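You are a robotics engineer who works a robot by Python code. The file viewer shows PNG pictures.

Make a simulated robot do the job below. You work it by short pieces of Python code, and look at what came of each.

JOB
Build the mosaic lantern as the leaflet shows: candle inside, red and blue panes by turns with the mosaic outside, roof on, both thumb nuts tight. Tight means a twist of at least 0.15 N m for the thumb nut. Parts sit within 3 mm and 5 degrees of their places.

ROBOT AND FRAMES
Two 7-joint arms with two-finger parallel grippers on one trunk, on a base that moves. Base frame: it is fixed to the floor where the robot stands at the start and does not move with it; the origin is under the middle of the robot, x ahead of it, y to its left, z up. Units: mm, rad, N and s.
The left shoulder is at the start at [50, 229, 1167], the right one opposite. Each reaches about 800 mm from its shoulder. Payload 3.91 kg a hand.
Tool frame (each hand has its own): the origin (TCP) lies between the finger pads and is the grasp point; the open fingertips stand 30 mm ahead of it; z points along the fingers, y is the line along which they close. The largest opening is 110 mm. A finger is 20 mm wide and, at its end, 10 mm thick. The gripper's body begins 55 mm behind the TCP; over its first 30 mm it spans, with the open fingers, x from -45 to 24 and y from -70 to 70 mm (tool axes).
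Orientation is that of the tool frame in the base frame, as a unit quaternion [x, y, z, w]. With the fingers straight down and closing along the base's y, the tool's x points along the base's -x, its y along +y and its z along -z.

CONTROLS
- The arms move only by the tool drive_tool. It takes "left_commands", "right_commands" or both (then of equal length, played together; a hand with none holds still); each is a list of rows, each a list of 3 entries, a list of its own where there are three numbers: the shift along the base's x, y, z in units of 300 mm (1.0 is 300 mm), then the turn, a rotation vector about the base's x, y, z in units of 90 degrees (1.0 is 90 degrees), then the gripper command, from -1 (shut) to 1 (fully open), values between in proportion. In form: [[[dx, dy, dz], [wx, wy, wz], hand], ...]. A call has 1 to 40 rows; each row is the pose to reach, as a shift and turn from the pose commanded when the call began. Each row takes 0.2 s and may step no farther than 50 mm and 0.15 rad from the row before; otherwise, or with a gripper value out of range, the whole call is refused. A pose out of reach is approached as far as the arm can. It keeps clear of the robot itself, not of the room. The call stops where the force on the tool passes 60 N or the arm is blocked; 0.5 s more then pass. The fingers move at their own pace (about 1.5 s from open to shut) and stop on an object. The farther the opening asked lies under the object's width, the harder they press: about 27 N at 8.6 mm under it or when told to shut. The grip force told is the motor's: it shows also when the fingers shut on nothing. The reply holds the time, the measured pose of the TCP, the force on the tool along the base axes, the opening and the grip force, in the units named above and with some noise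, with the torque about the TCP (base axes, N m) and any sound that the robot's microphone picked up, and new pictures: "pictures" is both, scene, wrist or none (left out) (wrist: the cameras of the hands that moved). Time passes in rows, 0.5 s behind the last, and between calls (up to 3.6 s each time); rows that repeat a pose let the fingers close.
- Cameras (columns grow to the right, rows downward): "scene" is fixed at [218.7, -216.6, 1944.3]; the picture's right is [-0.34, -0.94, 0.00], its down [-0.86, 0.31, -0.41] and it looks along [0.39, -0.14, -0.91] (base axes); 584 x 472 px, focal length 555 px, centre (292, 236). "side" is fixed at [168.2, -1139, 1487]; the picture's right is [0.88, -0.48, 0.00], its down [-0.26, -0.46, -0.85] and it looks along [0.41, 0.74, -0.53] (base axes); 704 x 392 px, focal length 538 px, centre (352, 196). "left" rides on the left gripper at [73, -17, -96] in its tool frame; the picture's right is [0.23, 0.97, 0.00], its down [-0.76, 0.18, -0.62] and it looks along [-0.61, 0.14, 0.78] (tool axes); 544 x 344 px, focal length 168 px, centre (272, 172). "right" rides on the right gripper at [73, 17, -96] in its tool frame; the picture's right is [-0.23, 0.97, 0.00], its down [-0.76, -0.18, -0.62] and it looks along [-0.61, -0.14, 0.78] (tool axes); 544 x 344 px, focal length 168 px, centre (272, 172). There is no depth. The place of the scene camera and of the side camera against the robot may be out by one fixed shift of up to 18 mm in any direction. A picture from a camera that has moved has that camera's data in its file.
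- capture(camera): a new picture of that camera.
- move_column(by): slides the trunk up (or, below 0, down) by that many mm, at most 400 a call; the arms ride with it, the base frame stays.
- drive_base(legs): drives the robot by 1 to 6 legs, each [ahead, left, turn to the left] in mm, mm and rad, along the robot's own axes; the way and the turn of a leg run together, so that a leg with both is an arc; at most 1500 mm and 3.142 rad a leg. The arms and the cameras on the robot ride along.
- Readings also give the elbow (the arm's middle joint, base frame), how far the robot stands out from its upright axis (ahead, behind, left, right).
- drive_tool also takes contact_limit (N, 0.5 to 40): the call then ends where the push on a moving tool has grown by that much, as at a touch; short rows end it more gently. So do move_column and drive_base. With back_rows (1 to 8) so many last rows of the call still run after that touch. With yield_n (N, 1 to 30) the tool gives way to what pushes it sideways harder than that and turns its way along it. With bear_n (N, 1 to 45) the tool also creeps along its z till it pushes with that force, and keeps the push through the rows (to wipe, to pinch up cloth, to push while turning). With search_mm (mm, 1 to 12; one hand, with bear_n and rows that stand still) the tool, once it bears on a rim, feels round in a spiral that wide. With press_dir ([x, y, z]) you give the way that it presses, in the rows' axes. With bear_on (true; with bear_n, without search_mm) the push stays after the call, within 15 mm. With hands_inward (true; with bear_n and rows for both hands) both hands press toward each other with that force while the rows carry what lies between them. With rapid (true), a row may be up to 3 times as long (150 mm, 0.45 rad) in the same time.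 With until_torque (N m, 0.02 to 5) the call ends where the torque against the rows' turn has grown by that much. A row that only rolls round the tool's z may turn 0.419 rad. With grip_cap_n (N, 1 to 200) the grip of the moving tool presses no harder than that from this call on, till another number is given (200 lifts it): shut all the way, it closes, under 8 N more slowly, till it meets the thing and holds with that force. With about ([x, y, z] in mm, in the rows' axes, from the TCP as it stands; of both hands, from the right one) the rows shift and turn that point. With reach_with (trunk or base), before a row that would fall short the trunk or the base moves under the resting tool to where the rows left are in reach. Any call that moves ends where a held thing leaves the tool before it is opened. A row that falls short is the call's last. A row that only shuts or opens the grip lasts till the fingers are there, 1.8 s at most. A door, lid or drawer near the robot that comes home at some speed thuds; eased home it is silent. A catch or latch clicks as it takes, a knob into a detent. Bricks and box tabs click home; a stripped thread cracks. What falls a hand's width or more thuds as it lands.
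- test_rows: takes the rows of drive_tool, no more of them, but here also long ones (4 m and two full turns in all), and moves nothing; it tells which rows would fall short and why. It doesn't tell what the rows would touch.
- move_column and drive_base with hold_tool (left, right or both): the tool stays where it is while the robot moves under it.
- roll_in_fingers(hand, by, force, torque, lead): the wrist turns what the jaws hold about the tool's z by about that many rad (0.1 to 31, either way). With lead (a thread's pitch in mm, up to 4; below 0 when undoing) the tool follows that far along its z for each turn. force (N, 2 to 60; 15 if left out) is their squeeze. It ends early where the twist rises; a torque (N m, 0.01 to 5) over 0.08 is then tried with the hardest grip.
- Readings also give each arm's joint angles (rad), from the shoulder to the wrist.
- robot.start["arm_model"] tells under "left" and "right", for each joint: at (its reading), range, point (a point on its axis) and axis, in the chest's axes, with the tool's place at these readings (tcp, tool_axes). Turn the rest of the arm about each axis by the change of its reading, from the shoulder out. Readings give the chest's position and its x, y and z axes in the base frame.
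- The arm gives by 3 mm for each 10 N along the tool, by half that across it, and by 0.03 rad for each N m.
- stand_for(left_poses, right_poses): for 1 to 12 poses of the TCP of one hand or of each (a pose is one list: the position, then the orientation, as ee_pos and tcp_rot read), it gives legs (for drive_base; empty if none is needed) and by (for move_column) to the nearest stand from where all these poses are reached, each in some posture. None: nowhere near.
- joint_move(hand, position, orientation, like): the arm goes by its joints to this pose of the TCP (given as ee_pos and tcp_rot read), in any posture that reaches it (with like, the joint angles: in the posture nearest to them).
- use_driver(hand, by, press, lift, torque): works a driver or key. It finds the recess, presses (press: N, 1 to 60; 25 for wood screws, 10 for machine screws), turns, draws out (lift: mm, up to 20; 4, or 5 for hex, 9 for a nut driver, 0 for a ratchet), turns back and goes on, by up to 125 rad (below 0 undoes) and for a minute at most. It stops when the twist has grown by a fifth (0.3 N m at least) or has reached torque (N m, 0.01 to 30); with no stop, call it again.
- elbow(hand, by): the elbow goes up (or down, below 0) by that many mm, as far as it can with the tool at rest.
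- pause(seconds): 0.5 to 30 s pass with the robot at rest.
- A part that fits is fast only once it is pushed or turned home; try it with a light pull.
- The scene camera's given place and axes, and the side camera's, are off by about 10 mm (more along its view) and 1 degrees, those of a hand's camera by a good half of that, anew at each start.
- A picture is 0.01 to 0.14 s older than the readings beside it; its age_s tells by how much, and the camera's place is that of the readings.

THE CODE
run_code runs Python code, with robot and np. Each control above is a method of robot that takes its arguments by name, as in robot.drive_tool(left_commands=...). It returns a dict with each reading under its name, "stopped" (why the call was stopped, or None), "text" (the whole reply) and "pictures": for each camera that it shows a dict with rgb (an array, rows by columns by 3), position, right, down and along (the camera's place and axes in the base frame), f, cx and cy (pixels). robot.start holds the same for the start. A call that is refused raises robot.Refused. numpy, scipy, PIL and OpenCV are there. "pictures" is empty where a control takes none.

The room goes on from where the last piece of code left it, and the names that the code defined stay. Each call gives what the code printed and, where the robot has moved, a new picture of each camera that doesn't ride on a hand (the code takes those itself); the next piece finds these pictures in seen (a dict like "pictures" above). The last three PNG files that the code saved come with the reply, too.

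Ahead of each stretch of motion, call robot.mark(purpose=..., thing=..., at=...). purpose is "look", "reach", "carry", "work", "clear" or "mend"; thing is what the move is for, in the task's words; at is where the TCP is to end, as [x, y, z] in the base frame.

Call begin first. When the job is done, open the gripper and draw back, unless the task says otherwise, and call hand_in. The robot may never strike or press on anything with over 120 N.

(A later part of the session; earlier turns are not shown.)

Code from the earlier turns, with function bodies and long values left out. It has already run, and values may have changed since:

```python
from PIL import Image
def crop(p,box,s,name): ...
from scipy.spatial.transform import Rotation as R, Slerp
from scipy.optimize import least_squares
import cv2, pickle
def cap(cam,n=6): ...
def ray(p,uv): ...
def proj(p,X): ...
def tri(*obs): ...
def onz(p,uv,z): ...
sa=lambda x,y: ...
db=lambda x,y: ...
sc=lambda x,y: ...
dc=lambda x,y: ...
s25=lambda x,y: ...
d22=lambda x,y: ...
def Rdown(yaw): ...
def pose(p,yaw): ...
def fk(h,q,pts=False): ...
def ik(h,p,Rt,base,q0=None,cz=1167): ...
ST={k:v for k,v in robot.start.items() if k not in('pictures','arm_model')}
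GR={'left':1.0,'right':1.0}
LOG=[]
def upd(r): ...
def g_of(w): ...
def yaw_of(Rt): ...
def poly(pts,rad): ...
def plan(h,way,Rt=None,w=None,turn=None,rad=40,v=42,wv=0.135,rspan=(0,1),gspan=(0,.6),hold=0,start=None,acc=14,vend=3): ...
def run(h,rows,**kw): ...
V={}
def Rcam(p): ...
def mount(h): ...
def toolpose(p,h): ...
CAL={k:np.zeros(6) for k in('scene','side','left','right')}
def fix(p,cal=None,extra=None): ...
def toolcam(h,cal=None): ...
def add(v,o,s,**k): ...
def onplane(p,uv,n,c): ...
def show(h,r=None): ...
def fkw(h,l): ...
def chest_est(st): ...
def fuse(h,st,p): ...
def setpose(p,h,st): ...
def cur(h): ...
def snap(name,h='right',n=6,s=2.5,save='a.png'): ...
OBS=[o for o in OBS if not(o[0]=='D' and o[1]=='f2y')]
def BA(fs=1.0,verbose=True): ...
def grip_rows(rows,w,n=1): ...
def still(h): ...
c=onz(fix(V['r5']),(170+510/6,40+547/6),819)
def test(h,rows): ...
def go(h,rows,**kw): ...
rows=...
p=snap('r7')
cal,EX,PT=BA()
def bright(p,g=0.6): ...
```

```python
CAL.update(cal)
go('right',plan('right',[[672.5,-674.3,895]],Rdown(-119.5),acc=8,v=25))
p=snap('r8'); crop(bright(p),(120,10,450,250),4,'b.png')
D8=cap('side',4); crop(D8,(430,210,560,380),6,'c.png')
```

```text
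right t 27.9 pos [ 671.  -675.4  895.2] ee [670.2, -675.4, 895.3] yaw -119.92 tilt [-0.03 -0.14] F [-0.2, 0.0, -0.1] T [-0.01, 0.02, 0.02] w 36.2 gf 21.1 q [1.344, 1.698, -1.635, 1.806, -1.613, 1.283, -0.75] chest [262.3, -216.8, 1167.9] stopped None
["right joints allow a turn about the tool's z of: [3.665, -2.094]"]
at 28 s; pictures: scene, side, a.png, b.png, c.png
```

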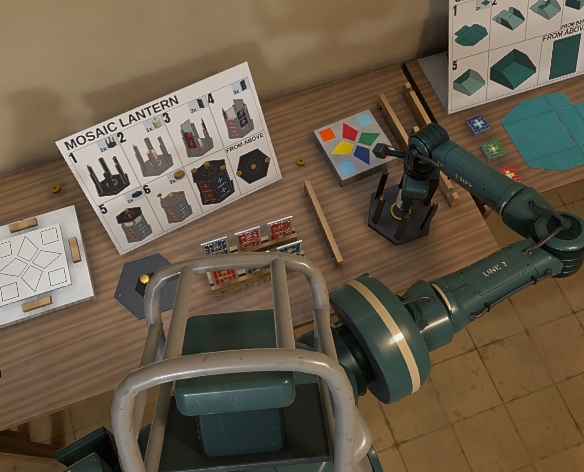

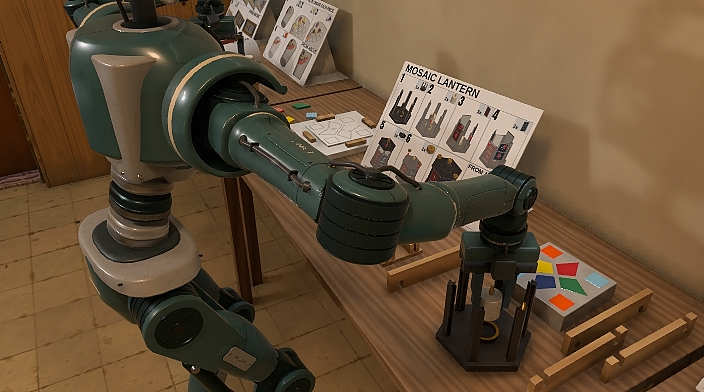

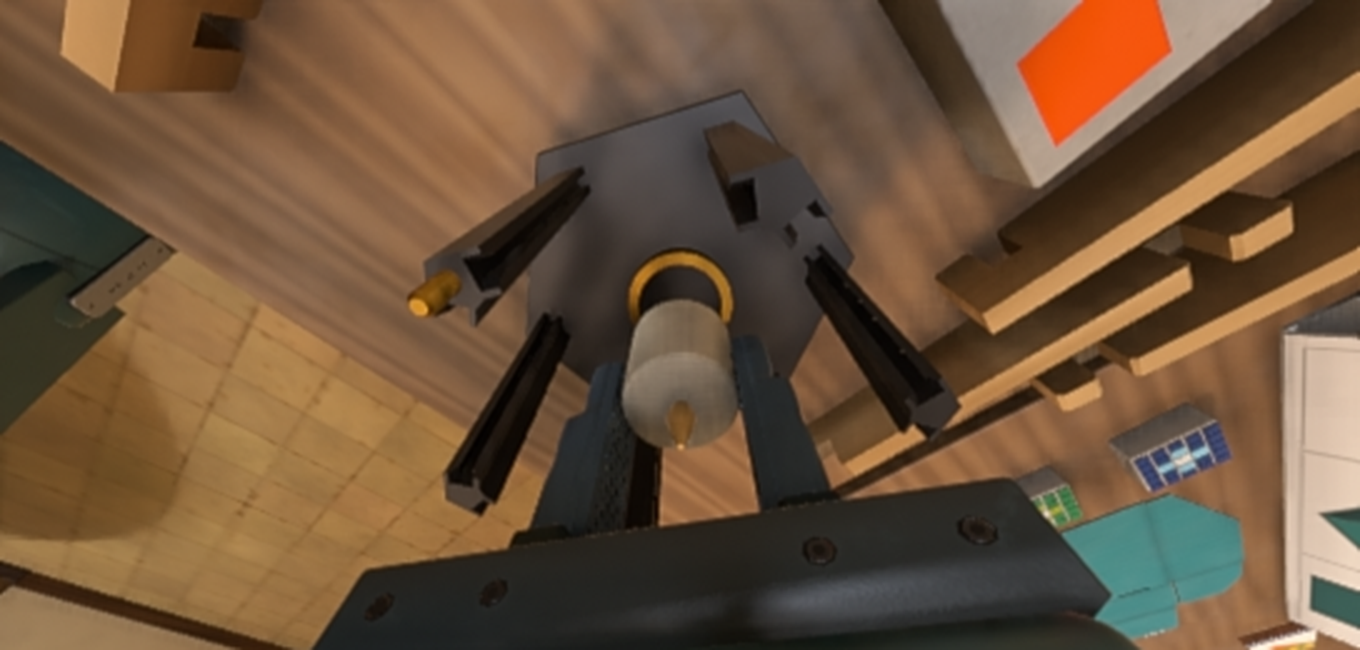

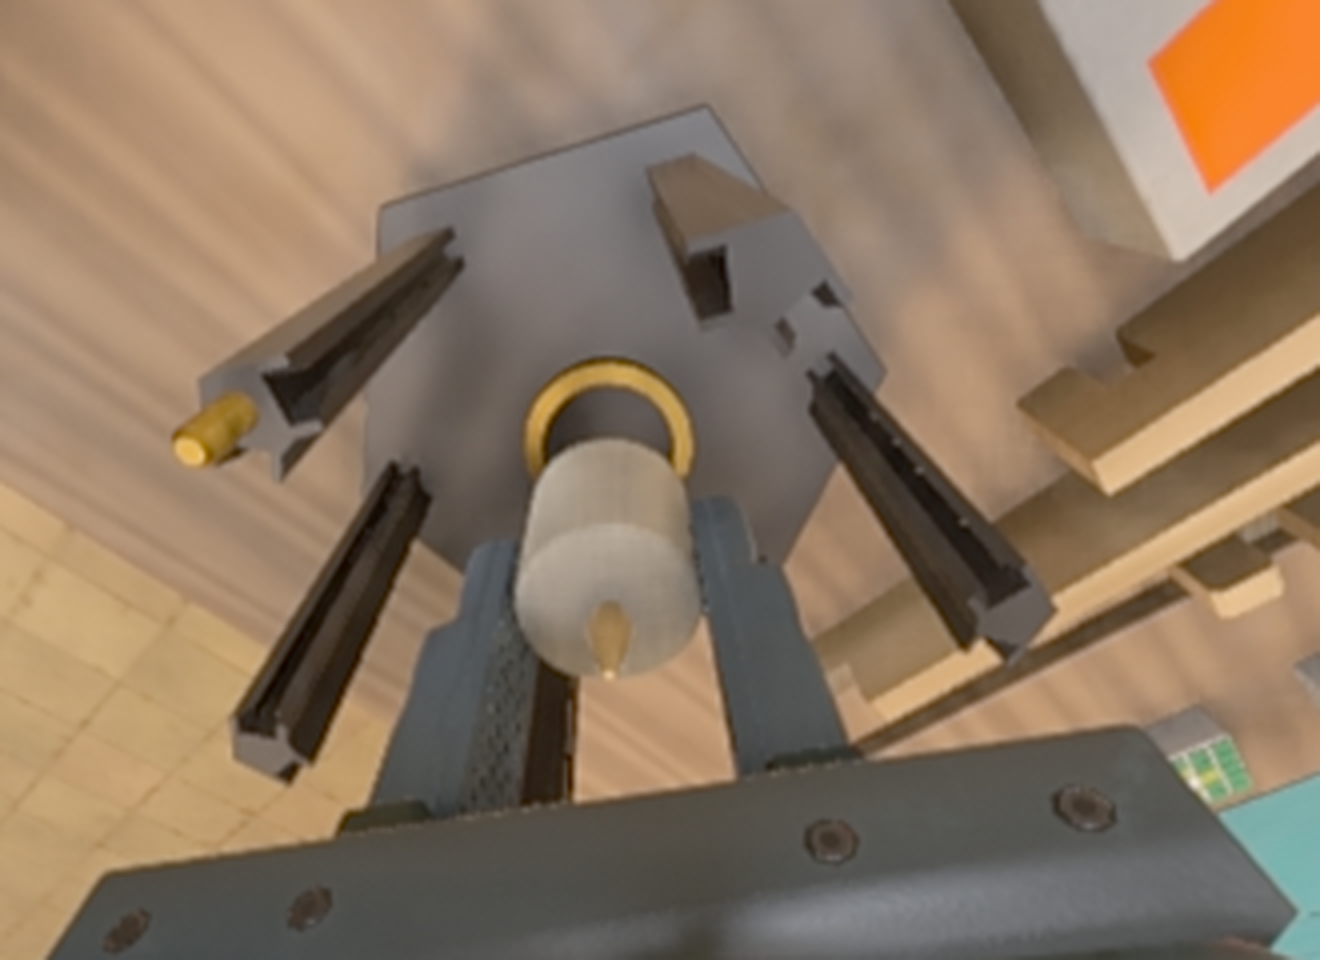

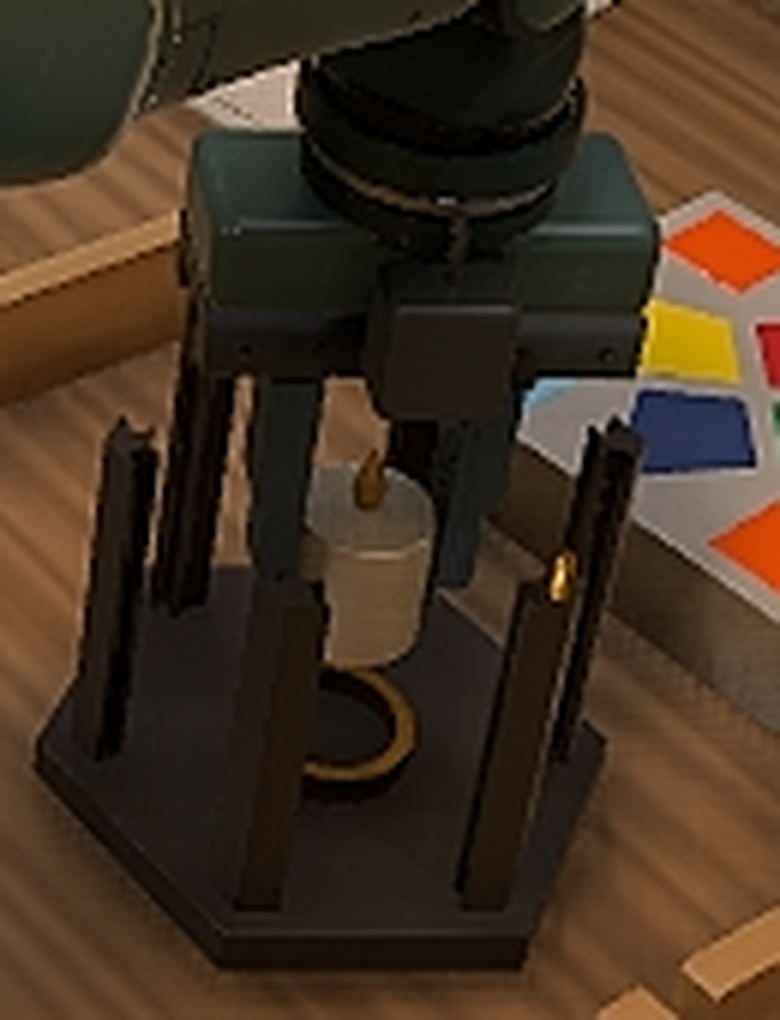

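```python
add('r8',(120,10),4,studA=(190,449),cL=(382,208),cFL=(708,106),cFR=(886,371),pFLt=(790,207),pFLb=(693,153),pFLrt=(688,240),pFLrb=(646,168),pAt=(201,382),pFRt=(1057,611),pNLt=(235,757),o2a=(1149,63),o2b=(1211,195),tileNR=(1177,260))
add('r7',(200,30),9,pFLt=(878,190),pFLb=(793,138),pFLrt=(752,228),pFLrb=(714,164),pAt=(130,415),pFRt=(1298,783),pNLt=(91,1050))
add('r7',(0,0),2.5,tileNR=(937,161))
add('r8',(0,0),2.5,barT=(61,54))
add('S',(340,130),8,o2a=(289,156),o2b=(341,240),tileNR=(472,213))
OBS=[o for o in OBS if o[1] not in('o2a','o2b')]
cal,EX,PT=BA(verbose=False); CAL.update(cal); print(cal['right'][:3],np.degrees(cal['right'][3:]),EX['r7'],EX['r8'])
for k in PT:
    if k[0] in 'pcs' or k=='ring': print(k,PT[k].round(1))
def F(v): return fix(V[v],None,EX.get(v))
def rect(p,z,c,half,s,g=.6):
    """top view: up=+x, left=+y; s px per mm"""
    n=int(2*half*s); a=(np.arange(n)+.5)/s-half
    X=np.stack([c[0]-a[:,None]+0*a[None,:],c[1]-a[None,:]+0*a[:,None],np.full((n,n),z)],-1)
    uv=proj(p,X)-.5
    return cv2.remap(bright(p,g),uv[...,0].astype(np.float32),uv[...,1].astype(np.float32),cv2.INTER_CUBIC)
Image.fromarray(rect(F('r8'),907,(672,-675),80,8)).save('a.png')
Image.fromarray(rect(F('r8'),794,(672,-675),80,8)).save('b.png')
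```

```text
[-0.114485   -1.39891097 -3.19321823] [-0.3828344  -0.02714409 -0.24765409] [-5.44080162e-01 -4.13865940e-01  4.75613047e-02 -3.73107197e-04
  3.91293922e-04 -7.58012082e-04] [ 4.99457486e-01  3.66784428e-01 -1.02989002e-01 -9.68710172e-05
 -1.56562912e-04  7.66521926e-04]
cFL [ 741.4 -633.7  789.5]
cFR [ 741.9 -714.4  795.7]
cL [ 668.9 -593.7  791.7]
cNL [ 600.5 -634.7  794.7]
cNR [ 601.  -716.6  797.2]
candle [ 541.2 -314.1  818.9]
pAt [ 670.7 -603.1  909.3]
pFLb [ 733.3 -638.   793.3]
pFLrb [ 723.1 -631.8  803.5]
pFLrt [ 723.3 -631.2  912.3]
pFLt [ 733.  -637.   907.5]
pFRt [ 734.4 -711.   906.9]
pNLt [ 609.3 -639.7  908.4]
ring [ 672.8 -674.8  803.7]
studA [ 670.1 -607.8  920.5]
studB [ 672.6 -741.1  922.3]
at 28 s; pictures: a.png, b.png
```

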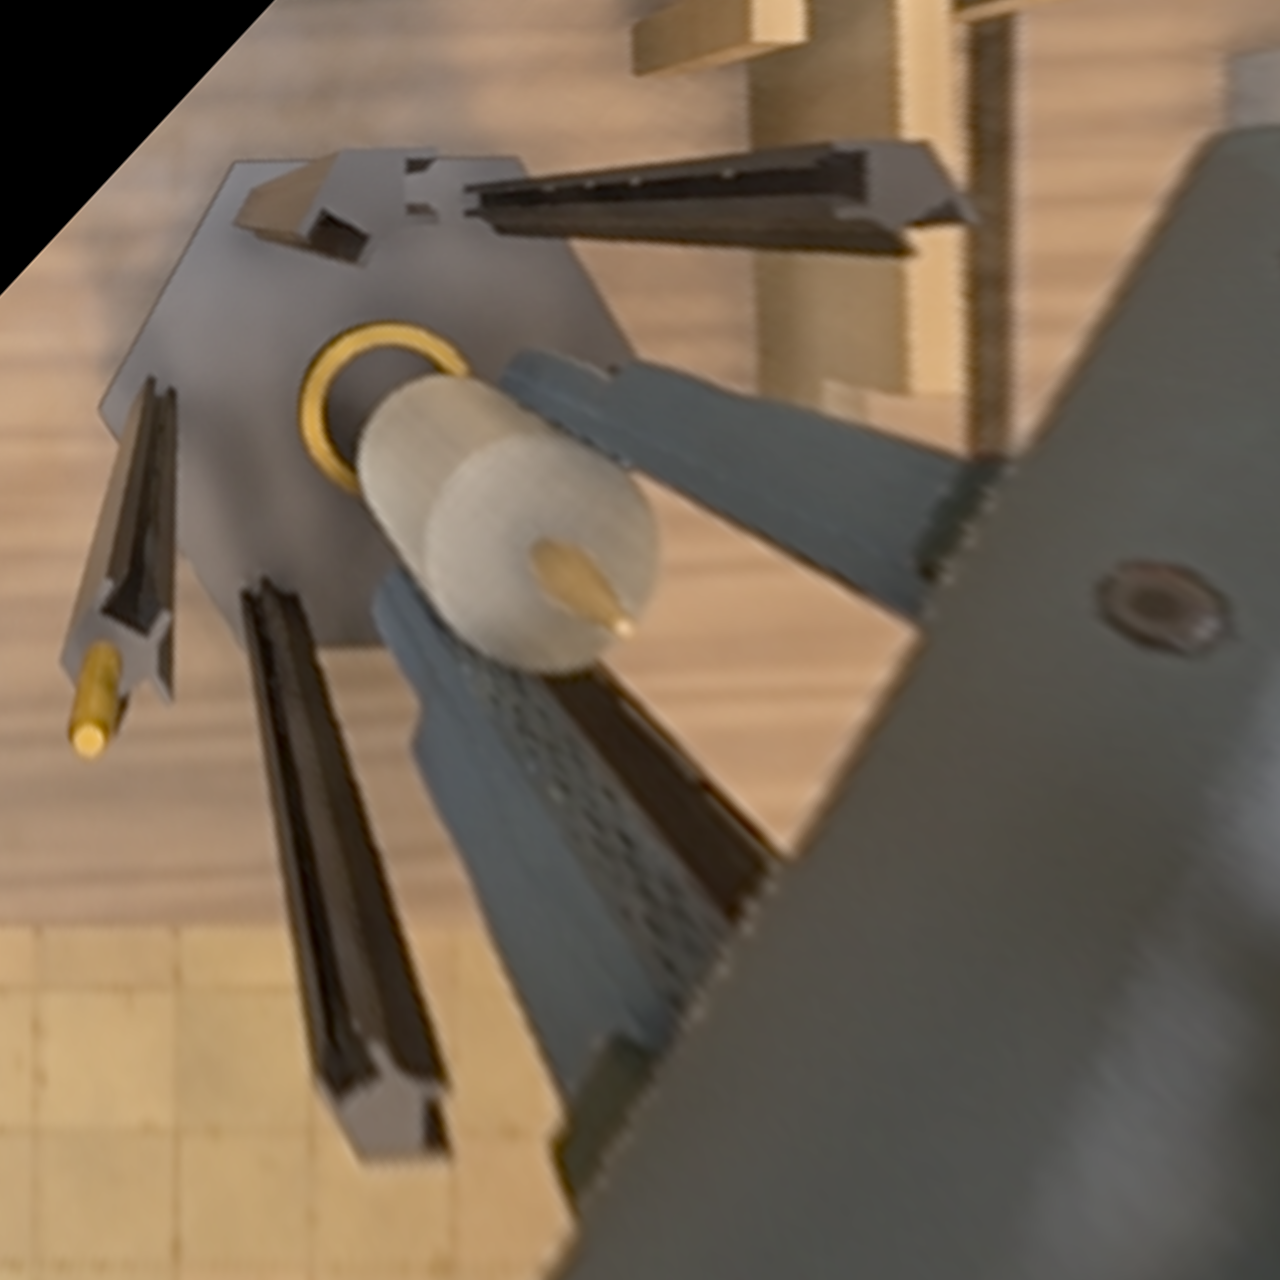

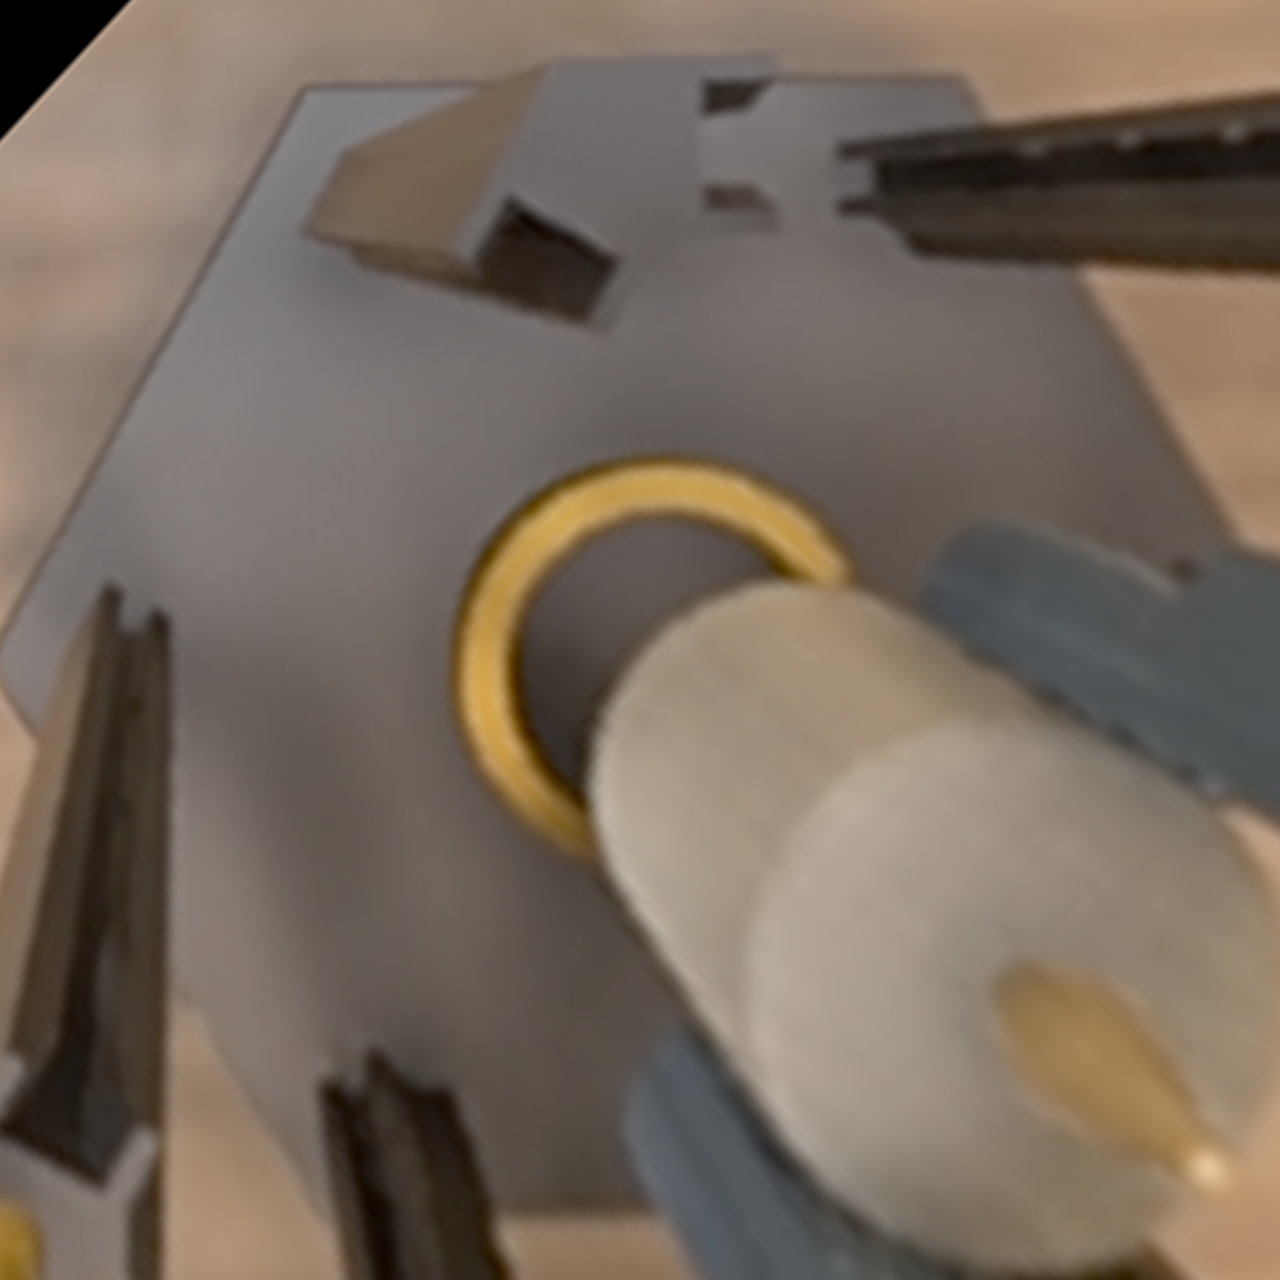

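```python
from scipy.ndimage import map_coordinates, gaussian_filter
from scipy.spatial import ConvexHull
def hull(P): 
    E=ConvexHull(P).equations; return E[np.unique(E.round(5),axis=0,return_index=True)[1]]
def prism(xy,z0,z1): xy=np.array(xy,float); return np.r_[np.c_[xy,np.full(len(xy),z0)],np.c_[xy,np.full(len(xy),z1)]]
def box(x,y,z): return np.array([[a,b,c] for a in x for b in y for c in z],float)
def depth(o,Dv,H):
    t=np.full(len(Dv),np.inf)
    for E in H:
        den=Dv@E[:,:3].T; num=-(E[:,:3]@o+E[:,3]); 
        with np.errstate(divide='ignore',invalid='ignore'): tt=num/den
        tin=np.where(den<0,tt,-np.inf).max(1); tout=np.where(den>0,tt,np.inf).min(1)
        t=np.where((tin<tout)&(tin>0),np.minimum(t,tin),t)
    return t
def rays(p,uv):
    d=p['along']+np.outer((uv[:,0]-p['cx'])/p['f'],p['right'])+np.outer((uv[:,1]-p['cy'])/p['f'],p['down']); return d/np.linalg.norm(d,axis=1)[:,None]
def grip_parts(w):
    P=[box([-50,25],[-58,58],[-54,-90])]
    for s in(1,-1): P+=[box([-11.5,11.5],[s*(w/2-.5),s*(w/2+12)],[31,0]),box([-13,13],[s*(w/2-.5),s*(w/2+17)],[3,-55])]
    return P
LM=dict(cx=671.7,cy=-674.6,psi=1.0,z0=793.,z1=907.5,ao=62.,ai=52.5,tr=24.7,tg=28.7,ab=70.5,rr=25.5,zr=801.,rs=66.7,zs=920.5,bias=0.)
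def lp(m,k,a,t,z):
    th=np.radians(m['psi']+60*k); return np.array([m['cx']+a*np.cos(th)-t*np.sin(th),m['cy']+a*np.sin(th)+t*np.cos(th),z])
T30=np.tan(np.pi/6); PANES=[]; CANDLE_IN=False
def circ(c,r,n=24): a=np.arange(n)*2*np.pi/n; return np.c_[c[0]+r*np.cos(a),c[1]+r*np.sin(a)]
def lan_parts(m):
    P=[]
    for k in range(6):
        P.append(prism([lp(m,k,m['ao'],m['tr'],0)[:2],lp(m,k,m['ao'],m['ao']*T30,0)[:2],lp(m,k+1,m['ao'],-m['tr'],0)[:2],lp(m,k+1,m['ai'],-m['tr'],0)[:2],lp(m,k,m['ai'],m['tr'],0)[:2]],m['z0'],m['z1']))
    return P
def lan_other(m):
    P=[prism(circ(lp(m,k+.5,m['rs'],0,0),3.2,8),m['z1'],m['zs']+.5) for k in(1,4)]
    for k in PANES: P.append(np.array([lp(m,k,a,t,z) for a in(55.3,61) for t in(-26,26) for z in(m['z0'],m['z1']-1)]))
    if CANDLE_IN: P.append(prism(circ([m['cx'],m['cy']],20.5),m['z0'],m['z0']+40))
    return P
def lan_edges(m):
    """segments (A,B,kind): kind 0 = post outline (used where it is a silhouette), 1 = flat outline"""
    E=[]
    for k in range(6):
        for s in(1,-1):
            for a in('ao','ai'): E.append((lp(m,k,m[a],s*m['tr'],m['z0']+8),lp(m,k,m[a],s*m['tr'],m['z1']-3),0))
            E.append((lp(m,k,m['ao'],s*(m['tg']),m['z1']),lp(m,k,m['ao'],s*(m['ao']*T30-1),m['z1']),0))
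        E.append((lp(m,k,m['ao'],m['ao']*T30,m['z0']+8),lp(m,k,m['ao'],m['ao']*T30,m['z1']-3),0))
        E.append((lp(m,k,m['ab'],-m['ab']*T30+3,m['z0']),lp(m,k,m['ab'],m['ab']*T30-3,m['z0']),2))
    for k in np.arange(0,6,.25): E.append((lp(m,k,m['rr'],-1,m['zr']),lp(m,k,m['rr'],1,m['zr']),1))
    return np.array([e[0] for e in E]),np.array([e[1] for e in E]),np.array([e[2] for e in E])
def find_edge(p,uv,nrm,rng=1.6,thr=4):
    if 'sm' not in p: p['sm']=gaussian_filter(p['rgbf'],(.5,.5,0))
    s=np.arange(-rng-.5,rng+.51,.1); Q=uv[:,None,:]+s[None,:,None]*nrm[:,None,:]-.5; tg=np.c_[-nrm[:,1],nrm[:,0]]
    I=0
    for o in(-.7,0,.7):
        Qo=(Q+o*tg[:,None,:]).astype(np.float32)
        I=I+np.stack([map_coordinates(p['sm'][...,c],[Qo[...,1],Qo[...,0]],order=3,prefilter=False,mode='nearest') for c in range(3)],-1)/3
    G=np.linalg.norm(I[:,10:]-I[:,:-10],axis=-1); ss=s[5:-5]; j=G.argmax(1); g=G.max(1)
    ok=(j>0)&(j<len(ss)-1)&(g>thr); jj=np.clip(j,1,len(ss)-2); i=np.arange(len(j))
    a,b,c=G[i,jj-1],G[i,jj],G[i,jj+1]; d=ss[jj]+.1*.5*(a-c)/np.minimum(a-2*b+c,-1e-9)
    return d,g,ok
def lan_meas(p,m,held=(),rng=1.6):
    A,B,K=lan_edges(m); idx=[];tt=[]
    for i in range(len(A)):
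        if min((A[i]-p['position'])@p['along'],(B[i]-p['position'])@p['along'])<10: continue
        n=int(np.clip(np.linalg.norm(proj(p,A[i])-proj(p,B[i]))/2,1,40)); idx+=[i]*n; tt+=list((np.arange(n)+.5)/n)
    idx=np.array(idx);tt=np.array(tt); X=A[idx]+(B-A)[idx]*tt[:,None]; uv=proj(p,X)
    d=proj(p,X+(B-A)[idx]*1e-3)-uv; d/=np.linalg.norm(d,axis=1)[:,None]; nr=np.c_[-d[:,1],d[:,0]]
    o=p['position']; dist=np.linalg.norm(X-o,axis=1); Hp=[hull(x) for x in lan_parts(m)]; Ho=[hull(x) for x in lan_other(m)]
    if p['hand'] in('left','right'):
        tcm=toolcam(p['hand']); Rw=Rcam(p)@Rcam(tcm).T; Ho+=[hull((x-tcm['position'])@Rw.T+o) for x in grip_parts(p['w'])+list(held)]
    H,W=p['rgb'].shape[:2]; ok=(uv[:,0]>4)&(uv[:,0]<W-4)&(uv[:,1]>4)&(uv[:,1]<H-4)
    dp={s:depth(o,rays(p,uv+s*nr),Hp) for s in(-3,-.3,.3,3)}
    for s in(-3,0,3): ok&=~np.isfinite(depth(o,rays(p,uv+s*nr),Ho))
    fa=~np.isfinite(dp[.3])&~np.isfinite(dp[3]); fb=~np.isfinite(dp[-.3])&~np.isfinite(dp[-3]); k=K[idx]
    ok&=np.where(k==0,fa^fb,fa&fb)
    rad=X-[m['cx'],m['cy'],0]; rad[:,2]=0; out=np.sign(((proj(p,X+rad*1e-3)-uv)*nr).sum(1))
    nr*=np.where(k==0,np.where(fa,1,-1),out)[:,None]
    n3=np.cross((B-A)[idx],[0,0,1]); n3/=np.linalg.norm(n3,axis=1)[:,None]+1e-9
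    ok&=~((k==2)&(((o-X)*n3).sum(1)>-3))
    dd,g,o2=find_edge(p,uv[ok],nr[ok],rng); sel=np.where(ok)[0][o2]
    return dict(idx=idx[sel],tt=tt[sel],uv=uv[sel]+nr[sel]*dd[o2,None],nr=nr[sel],g=g[o2],k=k[sel])
def lan_res(p,m,M,AB=None):
    A,B,K=AB or lan_edges(m); X=A[M['idx']]+(B-A)[M['idx']]*M['tt'][:,None]
    return ((proj(p,X)-M['uv'])*M['nr']).sum(1)+m['bias']*(M['k']==0)
def overlay(p,segs,box_,s,name,dots=None,g=.6):
    im=cv2.resize(np.ascontiguousarray(bright(p,g)[box_[1]:box_[3],box_[0]:box_[2]]),None,fx=s,fy=s,interpolation=cv2.INTER_CUBIC)
    f=lambda uv:tuple(np.round(((uv-box_[:2])*s-.5)*16).astype(int).tolist())
    for a,b in segs: cv2.line(im,f(proj(p,a)),f(proj(p,b)),(0,255,0),1,cv2.LINE_AA,4)
    if dots is not None:
        for d in dots: cv2.circle(im,f(d),24,(255,0,255),-1,cv2.LINE_AA,4)
    Image.fromarray(im).save(name)
HELD={'r7':[prism(circ([0,0],20),-8,52)]}; HELD['r8']=HELD['r7']
def fit_lan(views,m,keys,it=3,rng=1.8,sx=.4,sr=.001):
    m=dict(m); ex={v:EX.get(v,np.zeros(6)).copy() for v in views}; m0=dict(m)
    for _ in range(it):
        Ms={v:lan_meas(fix(V[v],None,ex[v]),m,HELD.get(v,()),rng) for v in views}; rng=max(1.2,rng*.65)
        def un(x): mm=dict(m); mm.update(zip(keys,x)); return mm,{v:x[len(keys)+6*i:][:6] for i,v in enumerate(views)}
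        def f(x):
            mm,e=un(x); AB=lan_edges(mm)
            return np.concatenate([lan_res(fix(V[v],None,e[v]),mm,Ms[v],AB)/.4 for v in views]+[e[v]/np.array([sx]*3+[sr]*3) for v in views]+[[(mm[k]-m0[k])/(.3 if k=='bias' else 2) for k in keys]])
        s=least_squares(f,np.r_[[m[k] for k in keys],np.concatenate([ex[v] for v in views])],loss='soft_l1',f_scale=.7,x_scale='jac'); m,ex=un(s.x)
    for v in views: r=lan_res(fix(V[v],None,ex[v]),m,Ms[v]); print(v,len(r),'rms %.2f'%r.std(),(ex[v]*[1,1,1,1e3,1e3,1e3]).round(2))
    sd=np.sqrt(np.diag(np.linalg.inv(s.jac.T@s.jac))); print({k:(round(float(m[k]),2),round(float(e),2)) for k,e in zip(keys,sd)})
    return m,ex,Ms
m,ex,Ms=fit_lan(['r7','r8'],LM,['cx','cy','psi','z0','z1','ao','ai','tr','ab','rr','zr','bias'])
overlay(F('r8'),[],np.array([150,20,400,220]),5,'a.png',Ms['r8']['uv'])
```

```text
r7 195 rms 0.32 [-0.61 -0.23  0.08 -0.55 -0.29 -0.15]
r8 303 rms 0.13 [ 0.87  0.28 -0.17  0.91 -0.57  0.14]
{'cx': (671.38, 1.1), 'cy': (-675.11, 0.56), 'psi': (0.94, 0.06), 'z0': (793.33, 1.37), 'z1': (907.59, 0.74), 'ao': (63.03, 0.37), 'ai': (53.24, 0.31), 'tr': (24.66, 0.17), 'ab': (71.51, 0.41), 'rr': (24.26, 0.17), 'zr': (804.37, 1.4), 'bias': (-0.24, 0.09)}
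at 28 s; pictures: a.png
```

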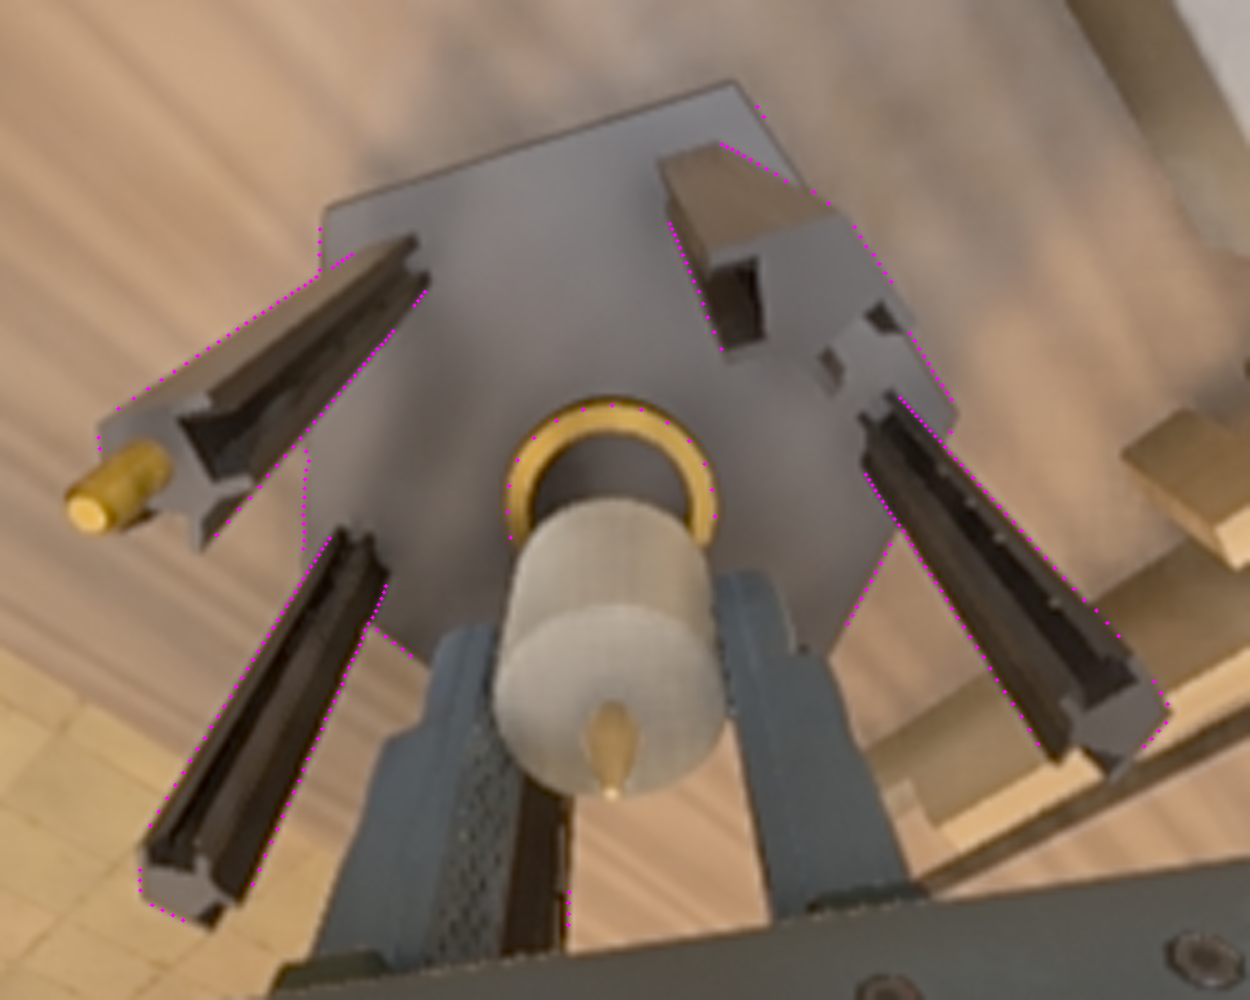

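```python
Ls=LOG[2:]; o,Cs=chest_est(ST)
print('left ee sd',np.std([l['left_ee_pos'] for l in Ls],0,ddof=1),'fk sd',np.std([Cs@fk('left',l['left_joint angles'])[0] for l in Ls],0,ddof=1),np.std([l['left_joint angles'] for l in Ls],0,ddof=1))
for l,v in zip(Ls,['r2','r3','r4','r5','r6','r7','r8']): print(v,l['right_ee_pos'],(o+Cs@fk('right',l['right_joint angles'])[0]).round(1),toolpose(V[v]['raw'],'right')[0].round(1))
tcm=toolcam('right'); pt=dict(V['r8']); pt.update({k:tcm[k] for k in('position','right','down','along')})
def fit_circle(p,c,r,z,angs,free=(1,1,1),it=3,rng=2.):
    x=np.array([c[0],c[1],z],float); x0=x.copy(); a=np.radians(angs); U=np.c_[np.cos(a),np.sin(a),0*a]
    for _ in range(it):
        uv=proj(p,x+r*U); d=proj(p,x+r*U+1e-3*np.c_[-U[:,1],U[:,0],0*a])-uv; d/=np.linalg.norm(d,axis=1)[:,None]; nr=np.c_[-d[:,1],d[:,0]]
        dd,g,ok=find_edge(p,uv,nr,rng); q=(uv+nr*dd[:,None])[ok]
        s=least_squares(lambda y:np.r_[((proj(p,y+r*U[ok])-q)*nr[ok]).sum(1),(y-x0)*np.where(free,.01,100)],x,loss='soft_l1',f_scale=.3); x=s.x
    return x.round(2),ok.sum(),round(s.fun.std(),2)
print('top',fit_circle(pt,(0,0),19,11,np.r_[-60:61:5,120:241:5]))
print('bottom',fit_circle(pt,(0,0),19,50,np.r_[-55:80:5],(1,1,0)))
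def true_tool(v,e):
    p=V[v]; q=fix(p,None,e); tcm=toolcam(p['hand']); Rw=Rcam(q)@Rcam(tcm).T; return q['position']-Rw@tcm['position'],R.from_matrix(Rw)
t,Rt=true_tool('r8',ex['r8']); print(t,t+Rt.apply([0,0,50]))
```

```text
left ee sd [0.76997217 0.11338934 0.26095064] fk sd [6.13979097e-14 1.22795819e-13 1.53494774e-14] [4.79671169e-16 0.00000000e+00 2.39835585e-16 0.00000000e+00
 0.00000000e+00 0.00000000e+00 0.00000000e+00]
r2 [592.2, -312.8, 1008.7] [ 593.9 -312.9 1010. ] [ 593.8 -312.8 1010.3]
r3 [541.4, -313.5, 879.9] [ 541.9 -314.1  879.7] [ 540.4 -313.1  878.7]
r4 [543.3, -313.4, 841.7] [ 543.1 -313.3  841.1] [ 542.6 -314.9  841.2]
r5 [554.7, -354.8, 908.5] [ 555.3 -354.3  908.7] [ 555.5 -355.3  909. ]
r6 [532.9, -359.0, 829.6] [ 533.1 -359.6  830.8] [ 532.7 -359.7  829.9]
r7 [672.5, -673.9, 972.7] [ 672.1 -673.6  973.3] [ 671.4 -673.2  973.1]
r8 [670.2, -675.4, 895.3] [ 672.  -675.1  895.1] [ 671.6 -676.1  895.6]
top (array([-0.6 , -0.21, 12.43]), np.int64(47), np.float64(0.45))
bottom (array([ 0.37,  0.11, 50.  ]), np.int64(27), np.float64(0.28))
[ 671.96885866 -675.02901029  894.99373104] [ 671.9707039  -675.10743398  844.99379258]
at 28 s; pictures: none, as the robot has not moved
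```

```python
LM.update(m)
Cs=chest_est(ST)[1]; vs=['r2','r3','r4','r5','r6','r7','r8']
CH={'right':(np.mean([(np.array(V[v]['st']['right_ee_pos'])+toolpose(V[v]['raw'],'right')[0])/2-Cs@fk('right',V[v]['q'])[0] for v in vs],0),Cs)}
CH['left']=(np.mean([np.array(l['left_ee_pos'])-Cs@fk('left',l['left_joint angles'])[0] for l in LOG[2:]],0),Cs)
print(CH['right'][0],o)
def fuse(h,st,p=None):
    o,Cs=CH[h]; a,A=fk(h,st[h+'_joint angles']); pos=o+Cs@a
    if np.linalg.norm(pos-st[h+'_ee_pos'])>3.2: print('!! model and reading differ',pos,st[h+'_ee_pos'])
    return pos,R.from_matrix(Cs@A)
def cur(h): return fuse(h,ST)
for v in vs:
    setpose(V[v],'right',V[v]['st']); st=V[v]['st']
    print(v,np.degrees((R.from_quat(st['right_tcp_rot'])*V[v]['Rt'].inv()).as_rotvec()).round(2),np.degrees((R.from_matrix(toolpose(V[v]['raw'],'right')[1])*V[v]['Rt'].inv()).as_rotvec()).round(2))
def steps(h,pts,w=None,rv=(0,0,0)):
    return [[(np.array(p,float)/300).tolist(),(np.array(rv)/(np.pi/2)).tolist(),GR[h] if w is None else g_of(w)] for p in pts]
zs=list(np.arange(-5,-36,-5))+list(np.arange(-38,-48,-3))+[-49,-50.5,-52,-53,-54,-54]
r=go('right',steps('right',[[-.5,0,z] for z in zs]),contact_limit=3.5)
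p=snap('r9'); D9=cap('side',4); crop(D9,(430,210,560,380),6,'c.png')
```

```text
[ 261.70004387 -215.70427743 1167.57843253] [ 262.24890282 -215.57501364 1167.79307198]
r2 [ 0.05 -0.05 -0.02] [-0.02 -0.11  0.12]
r3 [ 0.04 -0.05  0.12] [ 0.14 -0.02  0.11]
r4 [0.06 0.1  0.04] [-0.02  0.06  0.03]
r5 [-0.02 -0.05 -0.15] [-0.02 -0.03 -0.18]
r6 [-0.11  0.14 -0.04] [0.04 0.03 0.06]
r7 [-0.04  0.19  0.05] [-0.01  0.17  0.  ]
r8 [-0.06  0.06  0.07] [-0.06  0.08  0.07]
right t 31.0 pos [ 672.2 -675.1  848.6] ee [671.2, -673.9, 848.3] yaw -119.88 tilt [ 0.09 -0.1 ] F [-0.7, 0.3, 0.5] T [0.05, -0.02, 0.0] w 36.2 gf 21.7 q [1.264, 1.642, -1.702, 1.752, -1.634, 1.136, -0.742] chest [262.2, -216.7, 1167.9] stopped stopped in row 13 (right hand): the force on the tool changed by as much as was asked; the commanded pose now lies on the row's line, as far along as the tool got
["right joints allow a turn about the tool's z of: [3.665, -2.269]", "stopped in row 13 (right hand): the force on the tool changed by as much as was asked; the commanded pose now lies on the row's line, as far along as the tool got"]
at 31 s; pictures: scene, side, a.png, c.png
```

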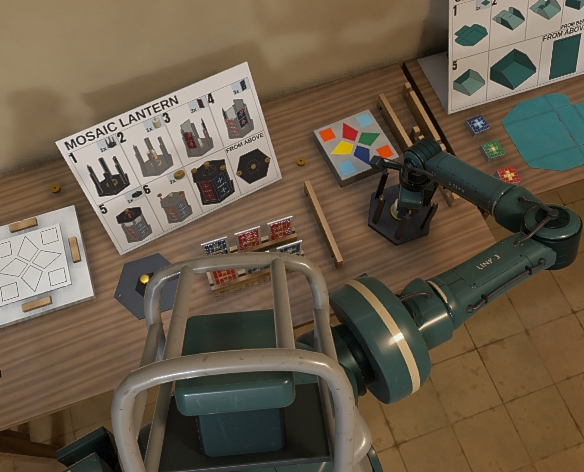

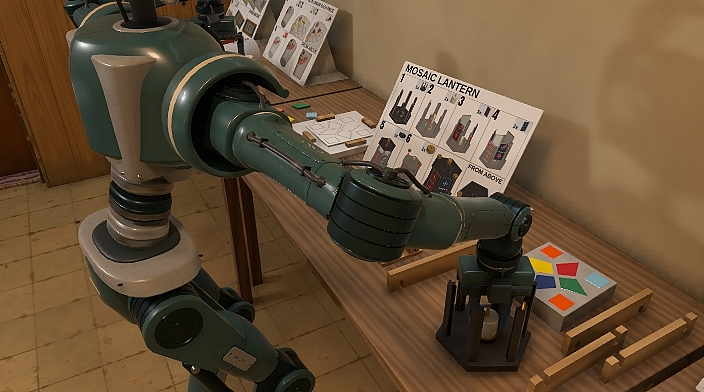

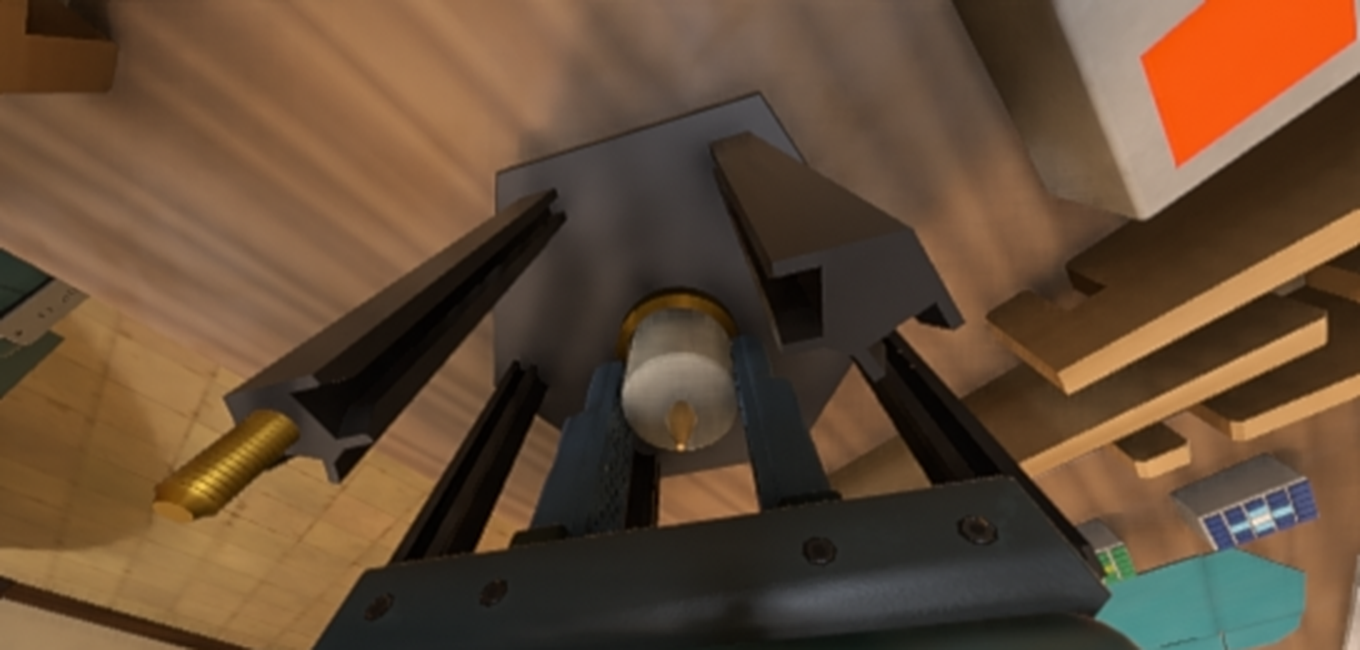

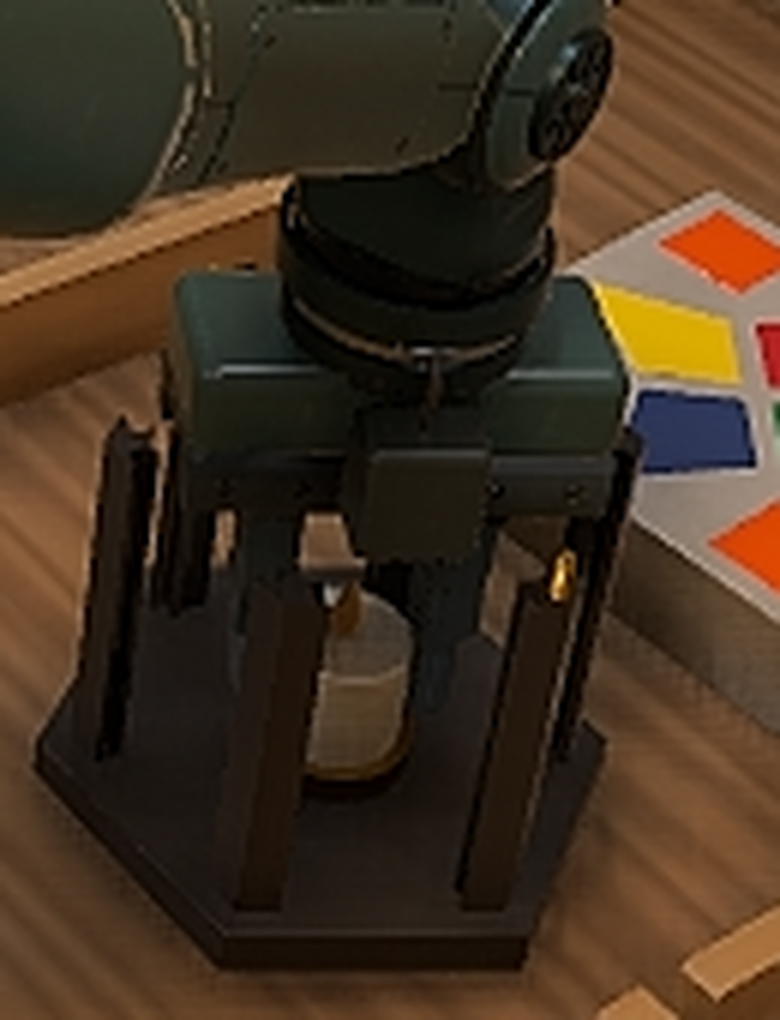

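```python
HELD['r9']=HELD['r7']; EX={}
m,ex,Ms=fit_lan(['r7','r8','r9'],LM,['cx','cy','psi','z0','z1','ao','ai','tr','ab','rr','zr','bias'],it=4,rng=3)
t,Rt=true_tool('r9',ex['r9']); print(t,t+Rt.apply([0,0,50]))
def intool(v):
    tcm=toolcam(V[v]['hand']); pt=dict(V[v]); pt.update({k:tcm[k] for k in('position','right','down','along')}); return pt
for v in('r6','r8','r9'): print('top',fit_circle(intool(v),(0,0),19,12,np.r_[-60:61:5,100:261:5],(1,1,0)))
crop(bright(V['r9']),(235,105,315,195),10,'a.png')
Image.fromarray(rect(fix(V['r9'],None,ex['r9']),m['z1'],(728,-643),20,25)).save('b.png')
```

```text
r7 188 rms 0.24 [-0.29 -0.23 -0.03 -0.65  0.73  0.  ]
r8 308 rms 0.14 [0.25 0.21 0.17 0.36 0.12 0.6 ]
r9 299 rms 0.18 [ 0.02  0.01 -0.15  0.25  0.58 -0.61]
{'cx': (671.17, 0.38), 'cy': (-675.06, 0.38), 'psi': (0.91, 0.06), 'z0': (793.54, 0.9), 'z1': (907.68, 0.45), 'ao': (62.92, 0.27), 'ai': (53.2, 0.23), 'tr': (24.67, 0.12), 'ab': (71.5, 0.3), 'rr': (24.2, 0.14), 'zr': (804.55, 0.95), 'bias': (-0.18, 0.06)}
[ 672.15030712 -674.99056754  848.50406129] [ 672.19735642 -675.06777558  798.50414304]
top (array([-2.5e-01, -1.0e-02,  1.2e+01]), np.int64(49), np.float64(0.49))
top (array([-0.32, -0.15, 12.  ]), np.int64(53), np.float64(0.46))
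top (array([-0.57, -0.26, 12.  ]), np.int64(57), np.float64(0.43))
at 31 s; pictures: a.png, b.png
```

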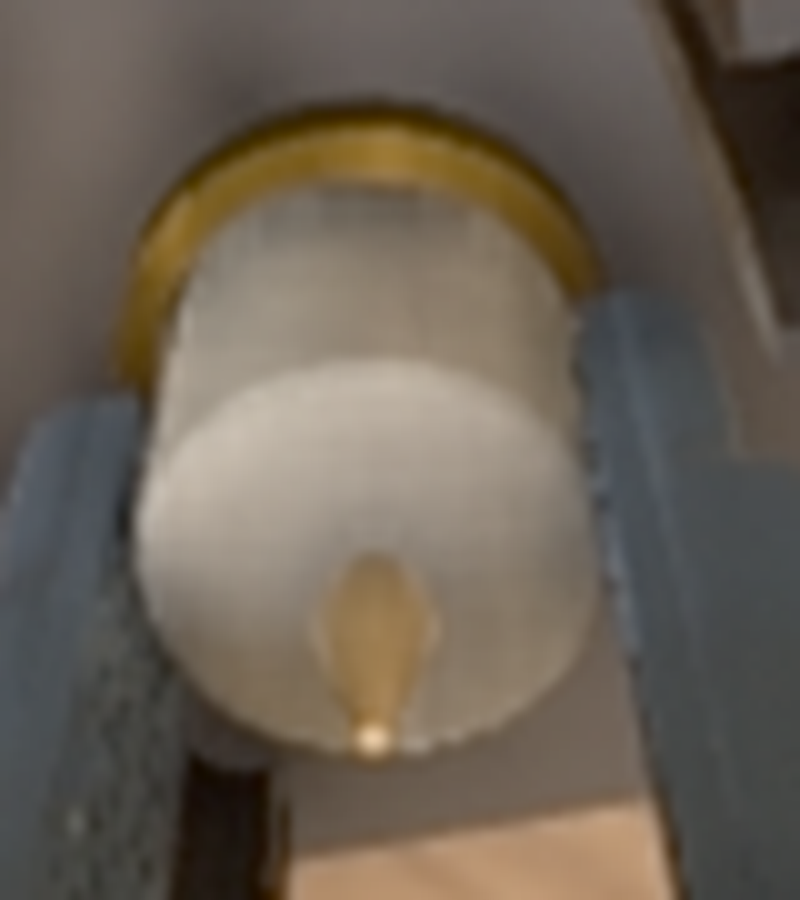

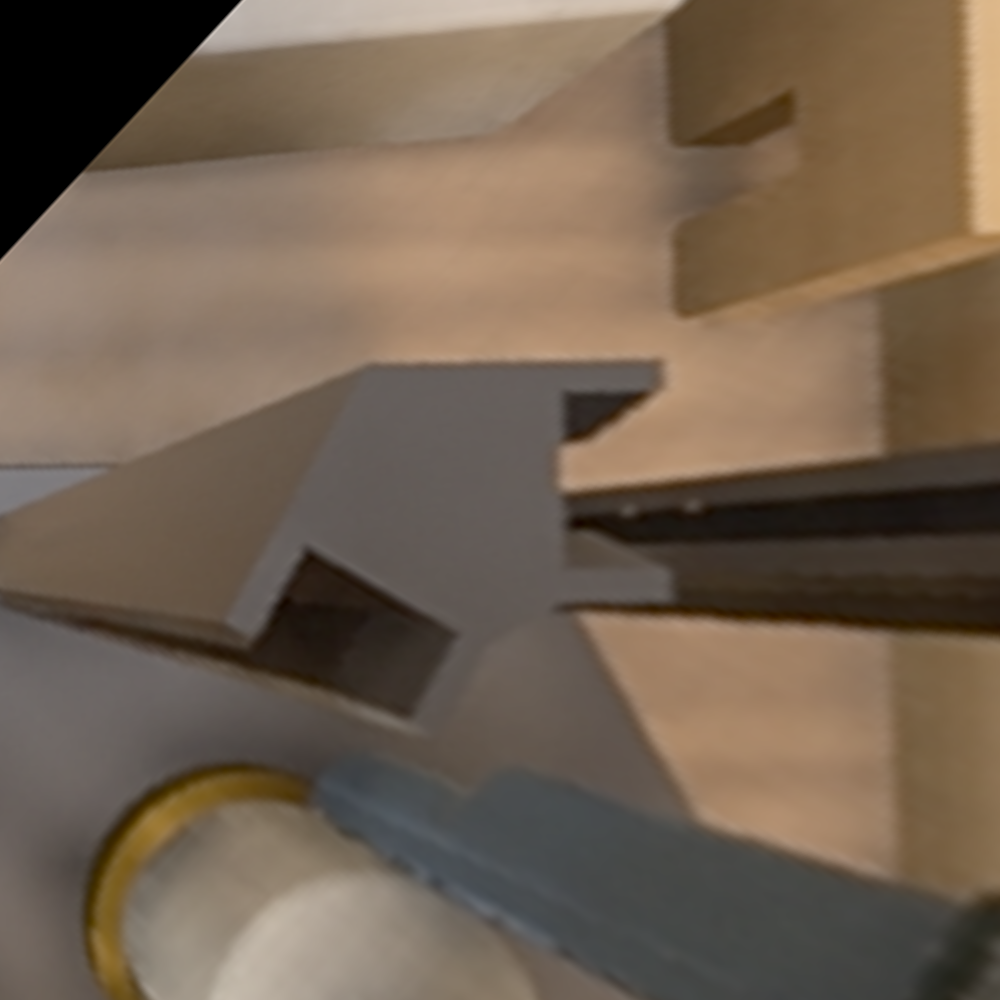

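```python
LM.update(m)
r=go('right',steps('right',[[-.8,0,-.5],[-1,0,-1.5]]+[[-1,0,z] for z in(-2.7,-3.9,-5,-6,-7,-8,-8)]),contact_limit=5)
p=snap('r10'); crop(bright(p),(235,105,315,195),8,'b.png')
```

```text
right t 32.5 pos [ 670.6 -674.5  848. ] ee [670.6, -675.6, 848.4] yaw -119.88 tilt [ 0.14 -0.03] F [-0.3, -0.1, 1.2] T [0.0, 0.0, 0.01] w 36.2 gf 21.7 q [1.26, 1.646, -1.702, 1.758, -1.635, 1.131, -0.74] chest [262.2, -216.7, 1167.9] stopped stopped in row 5 (right hand): the force on the tool changed by as much as was asked; the commanded pose now lies on the row's line, as far along as the tool got
["right joints allow a turn about the tool's z of: [3.665, -2.269]", "stopped in row 5 (right hand): the force on the tool changed by as much as was asked; the commanded pose now lies on the row's line, as far along as the tool got"]
at 32 s; pictures: scene, side, a.png, b.png
```

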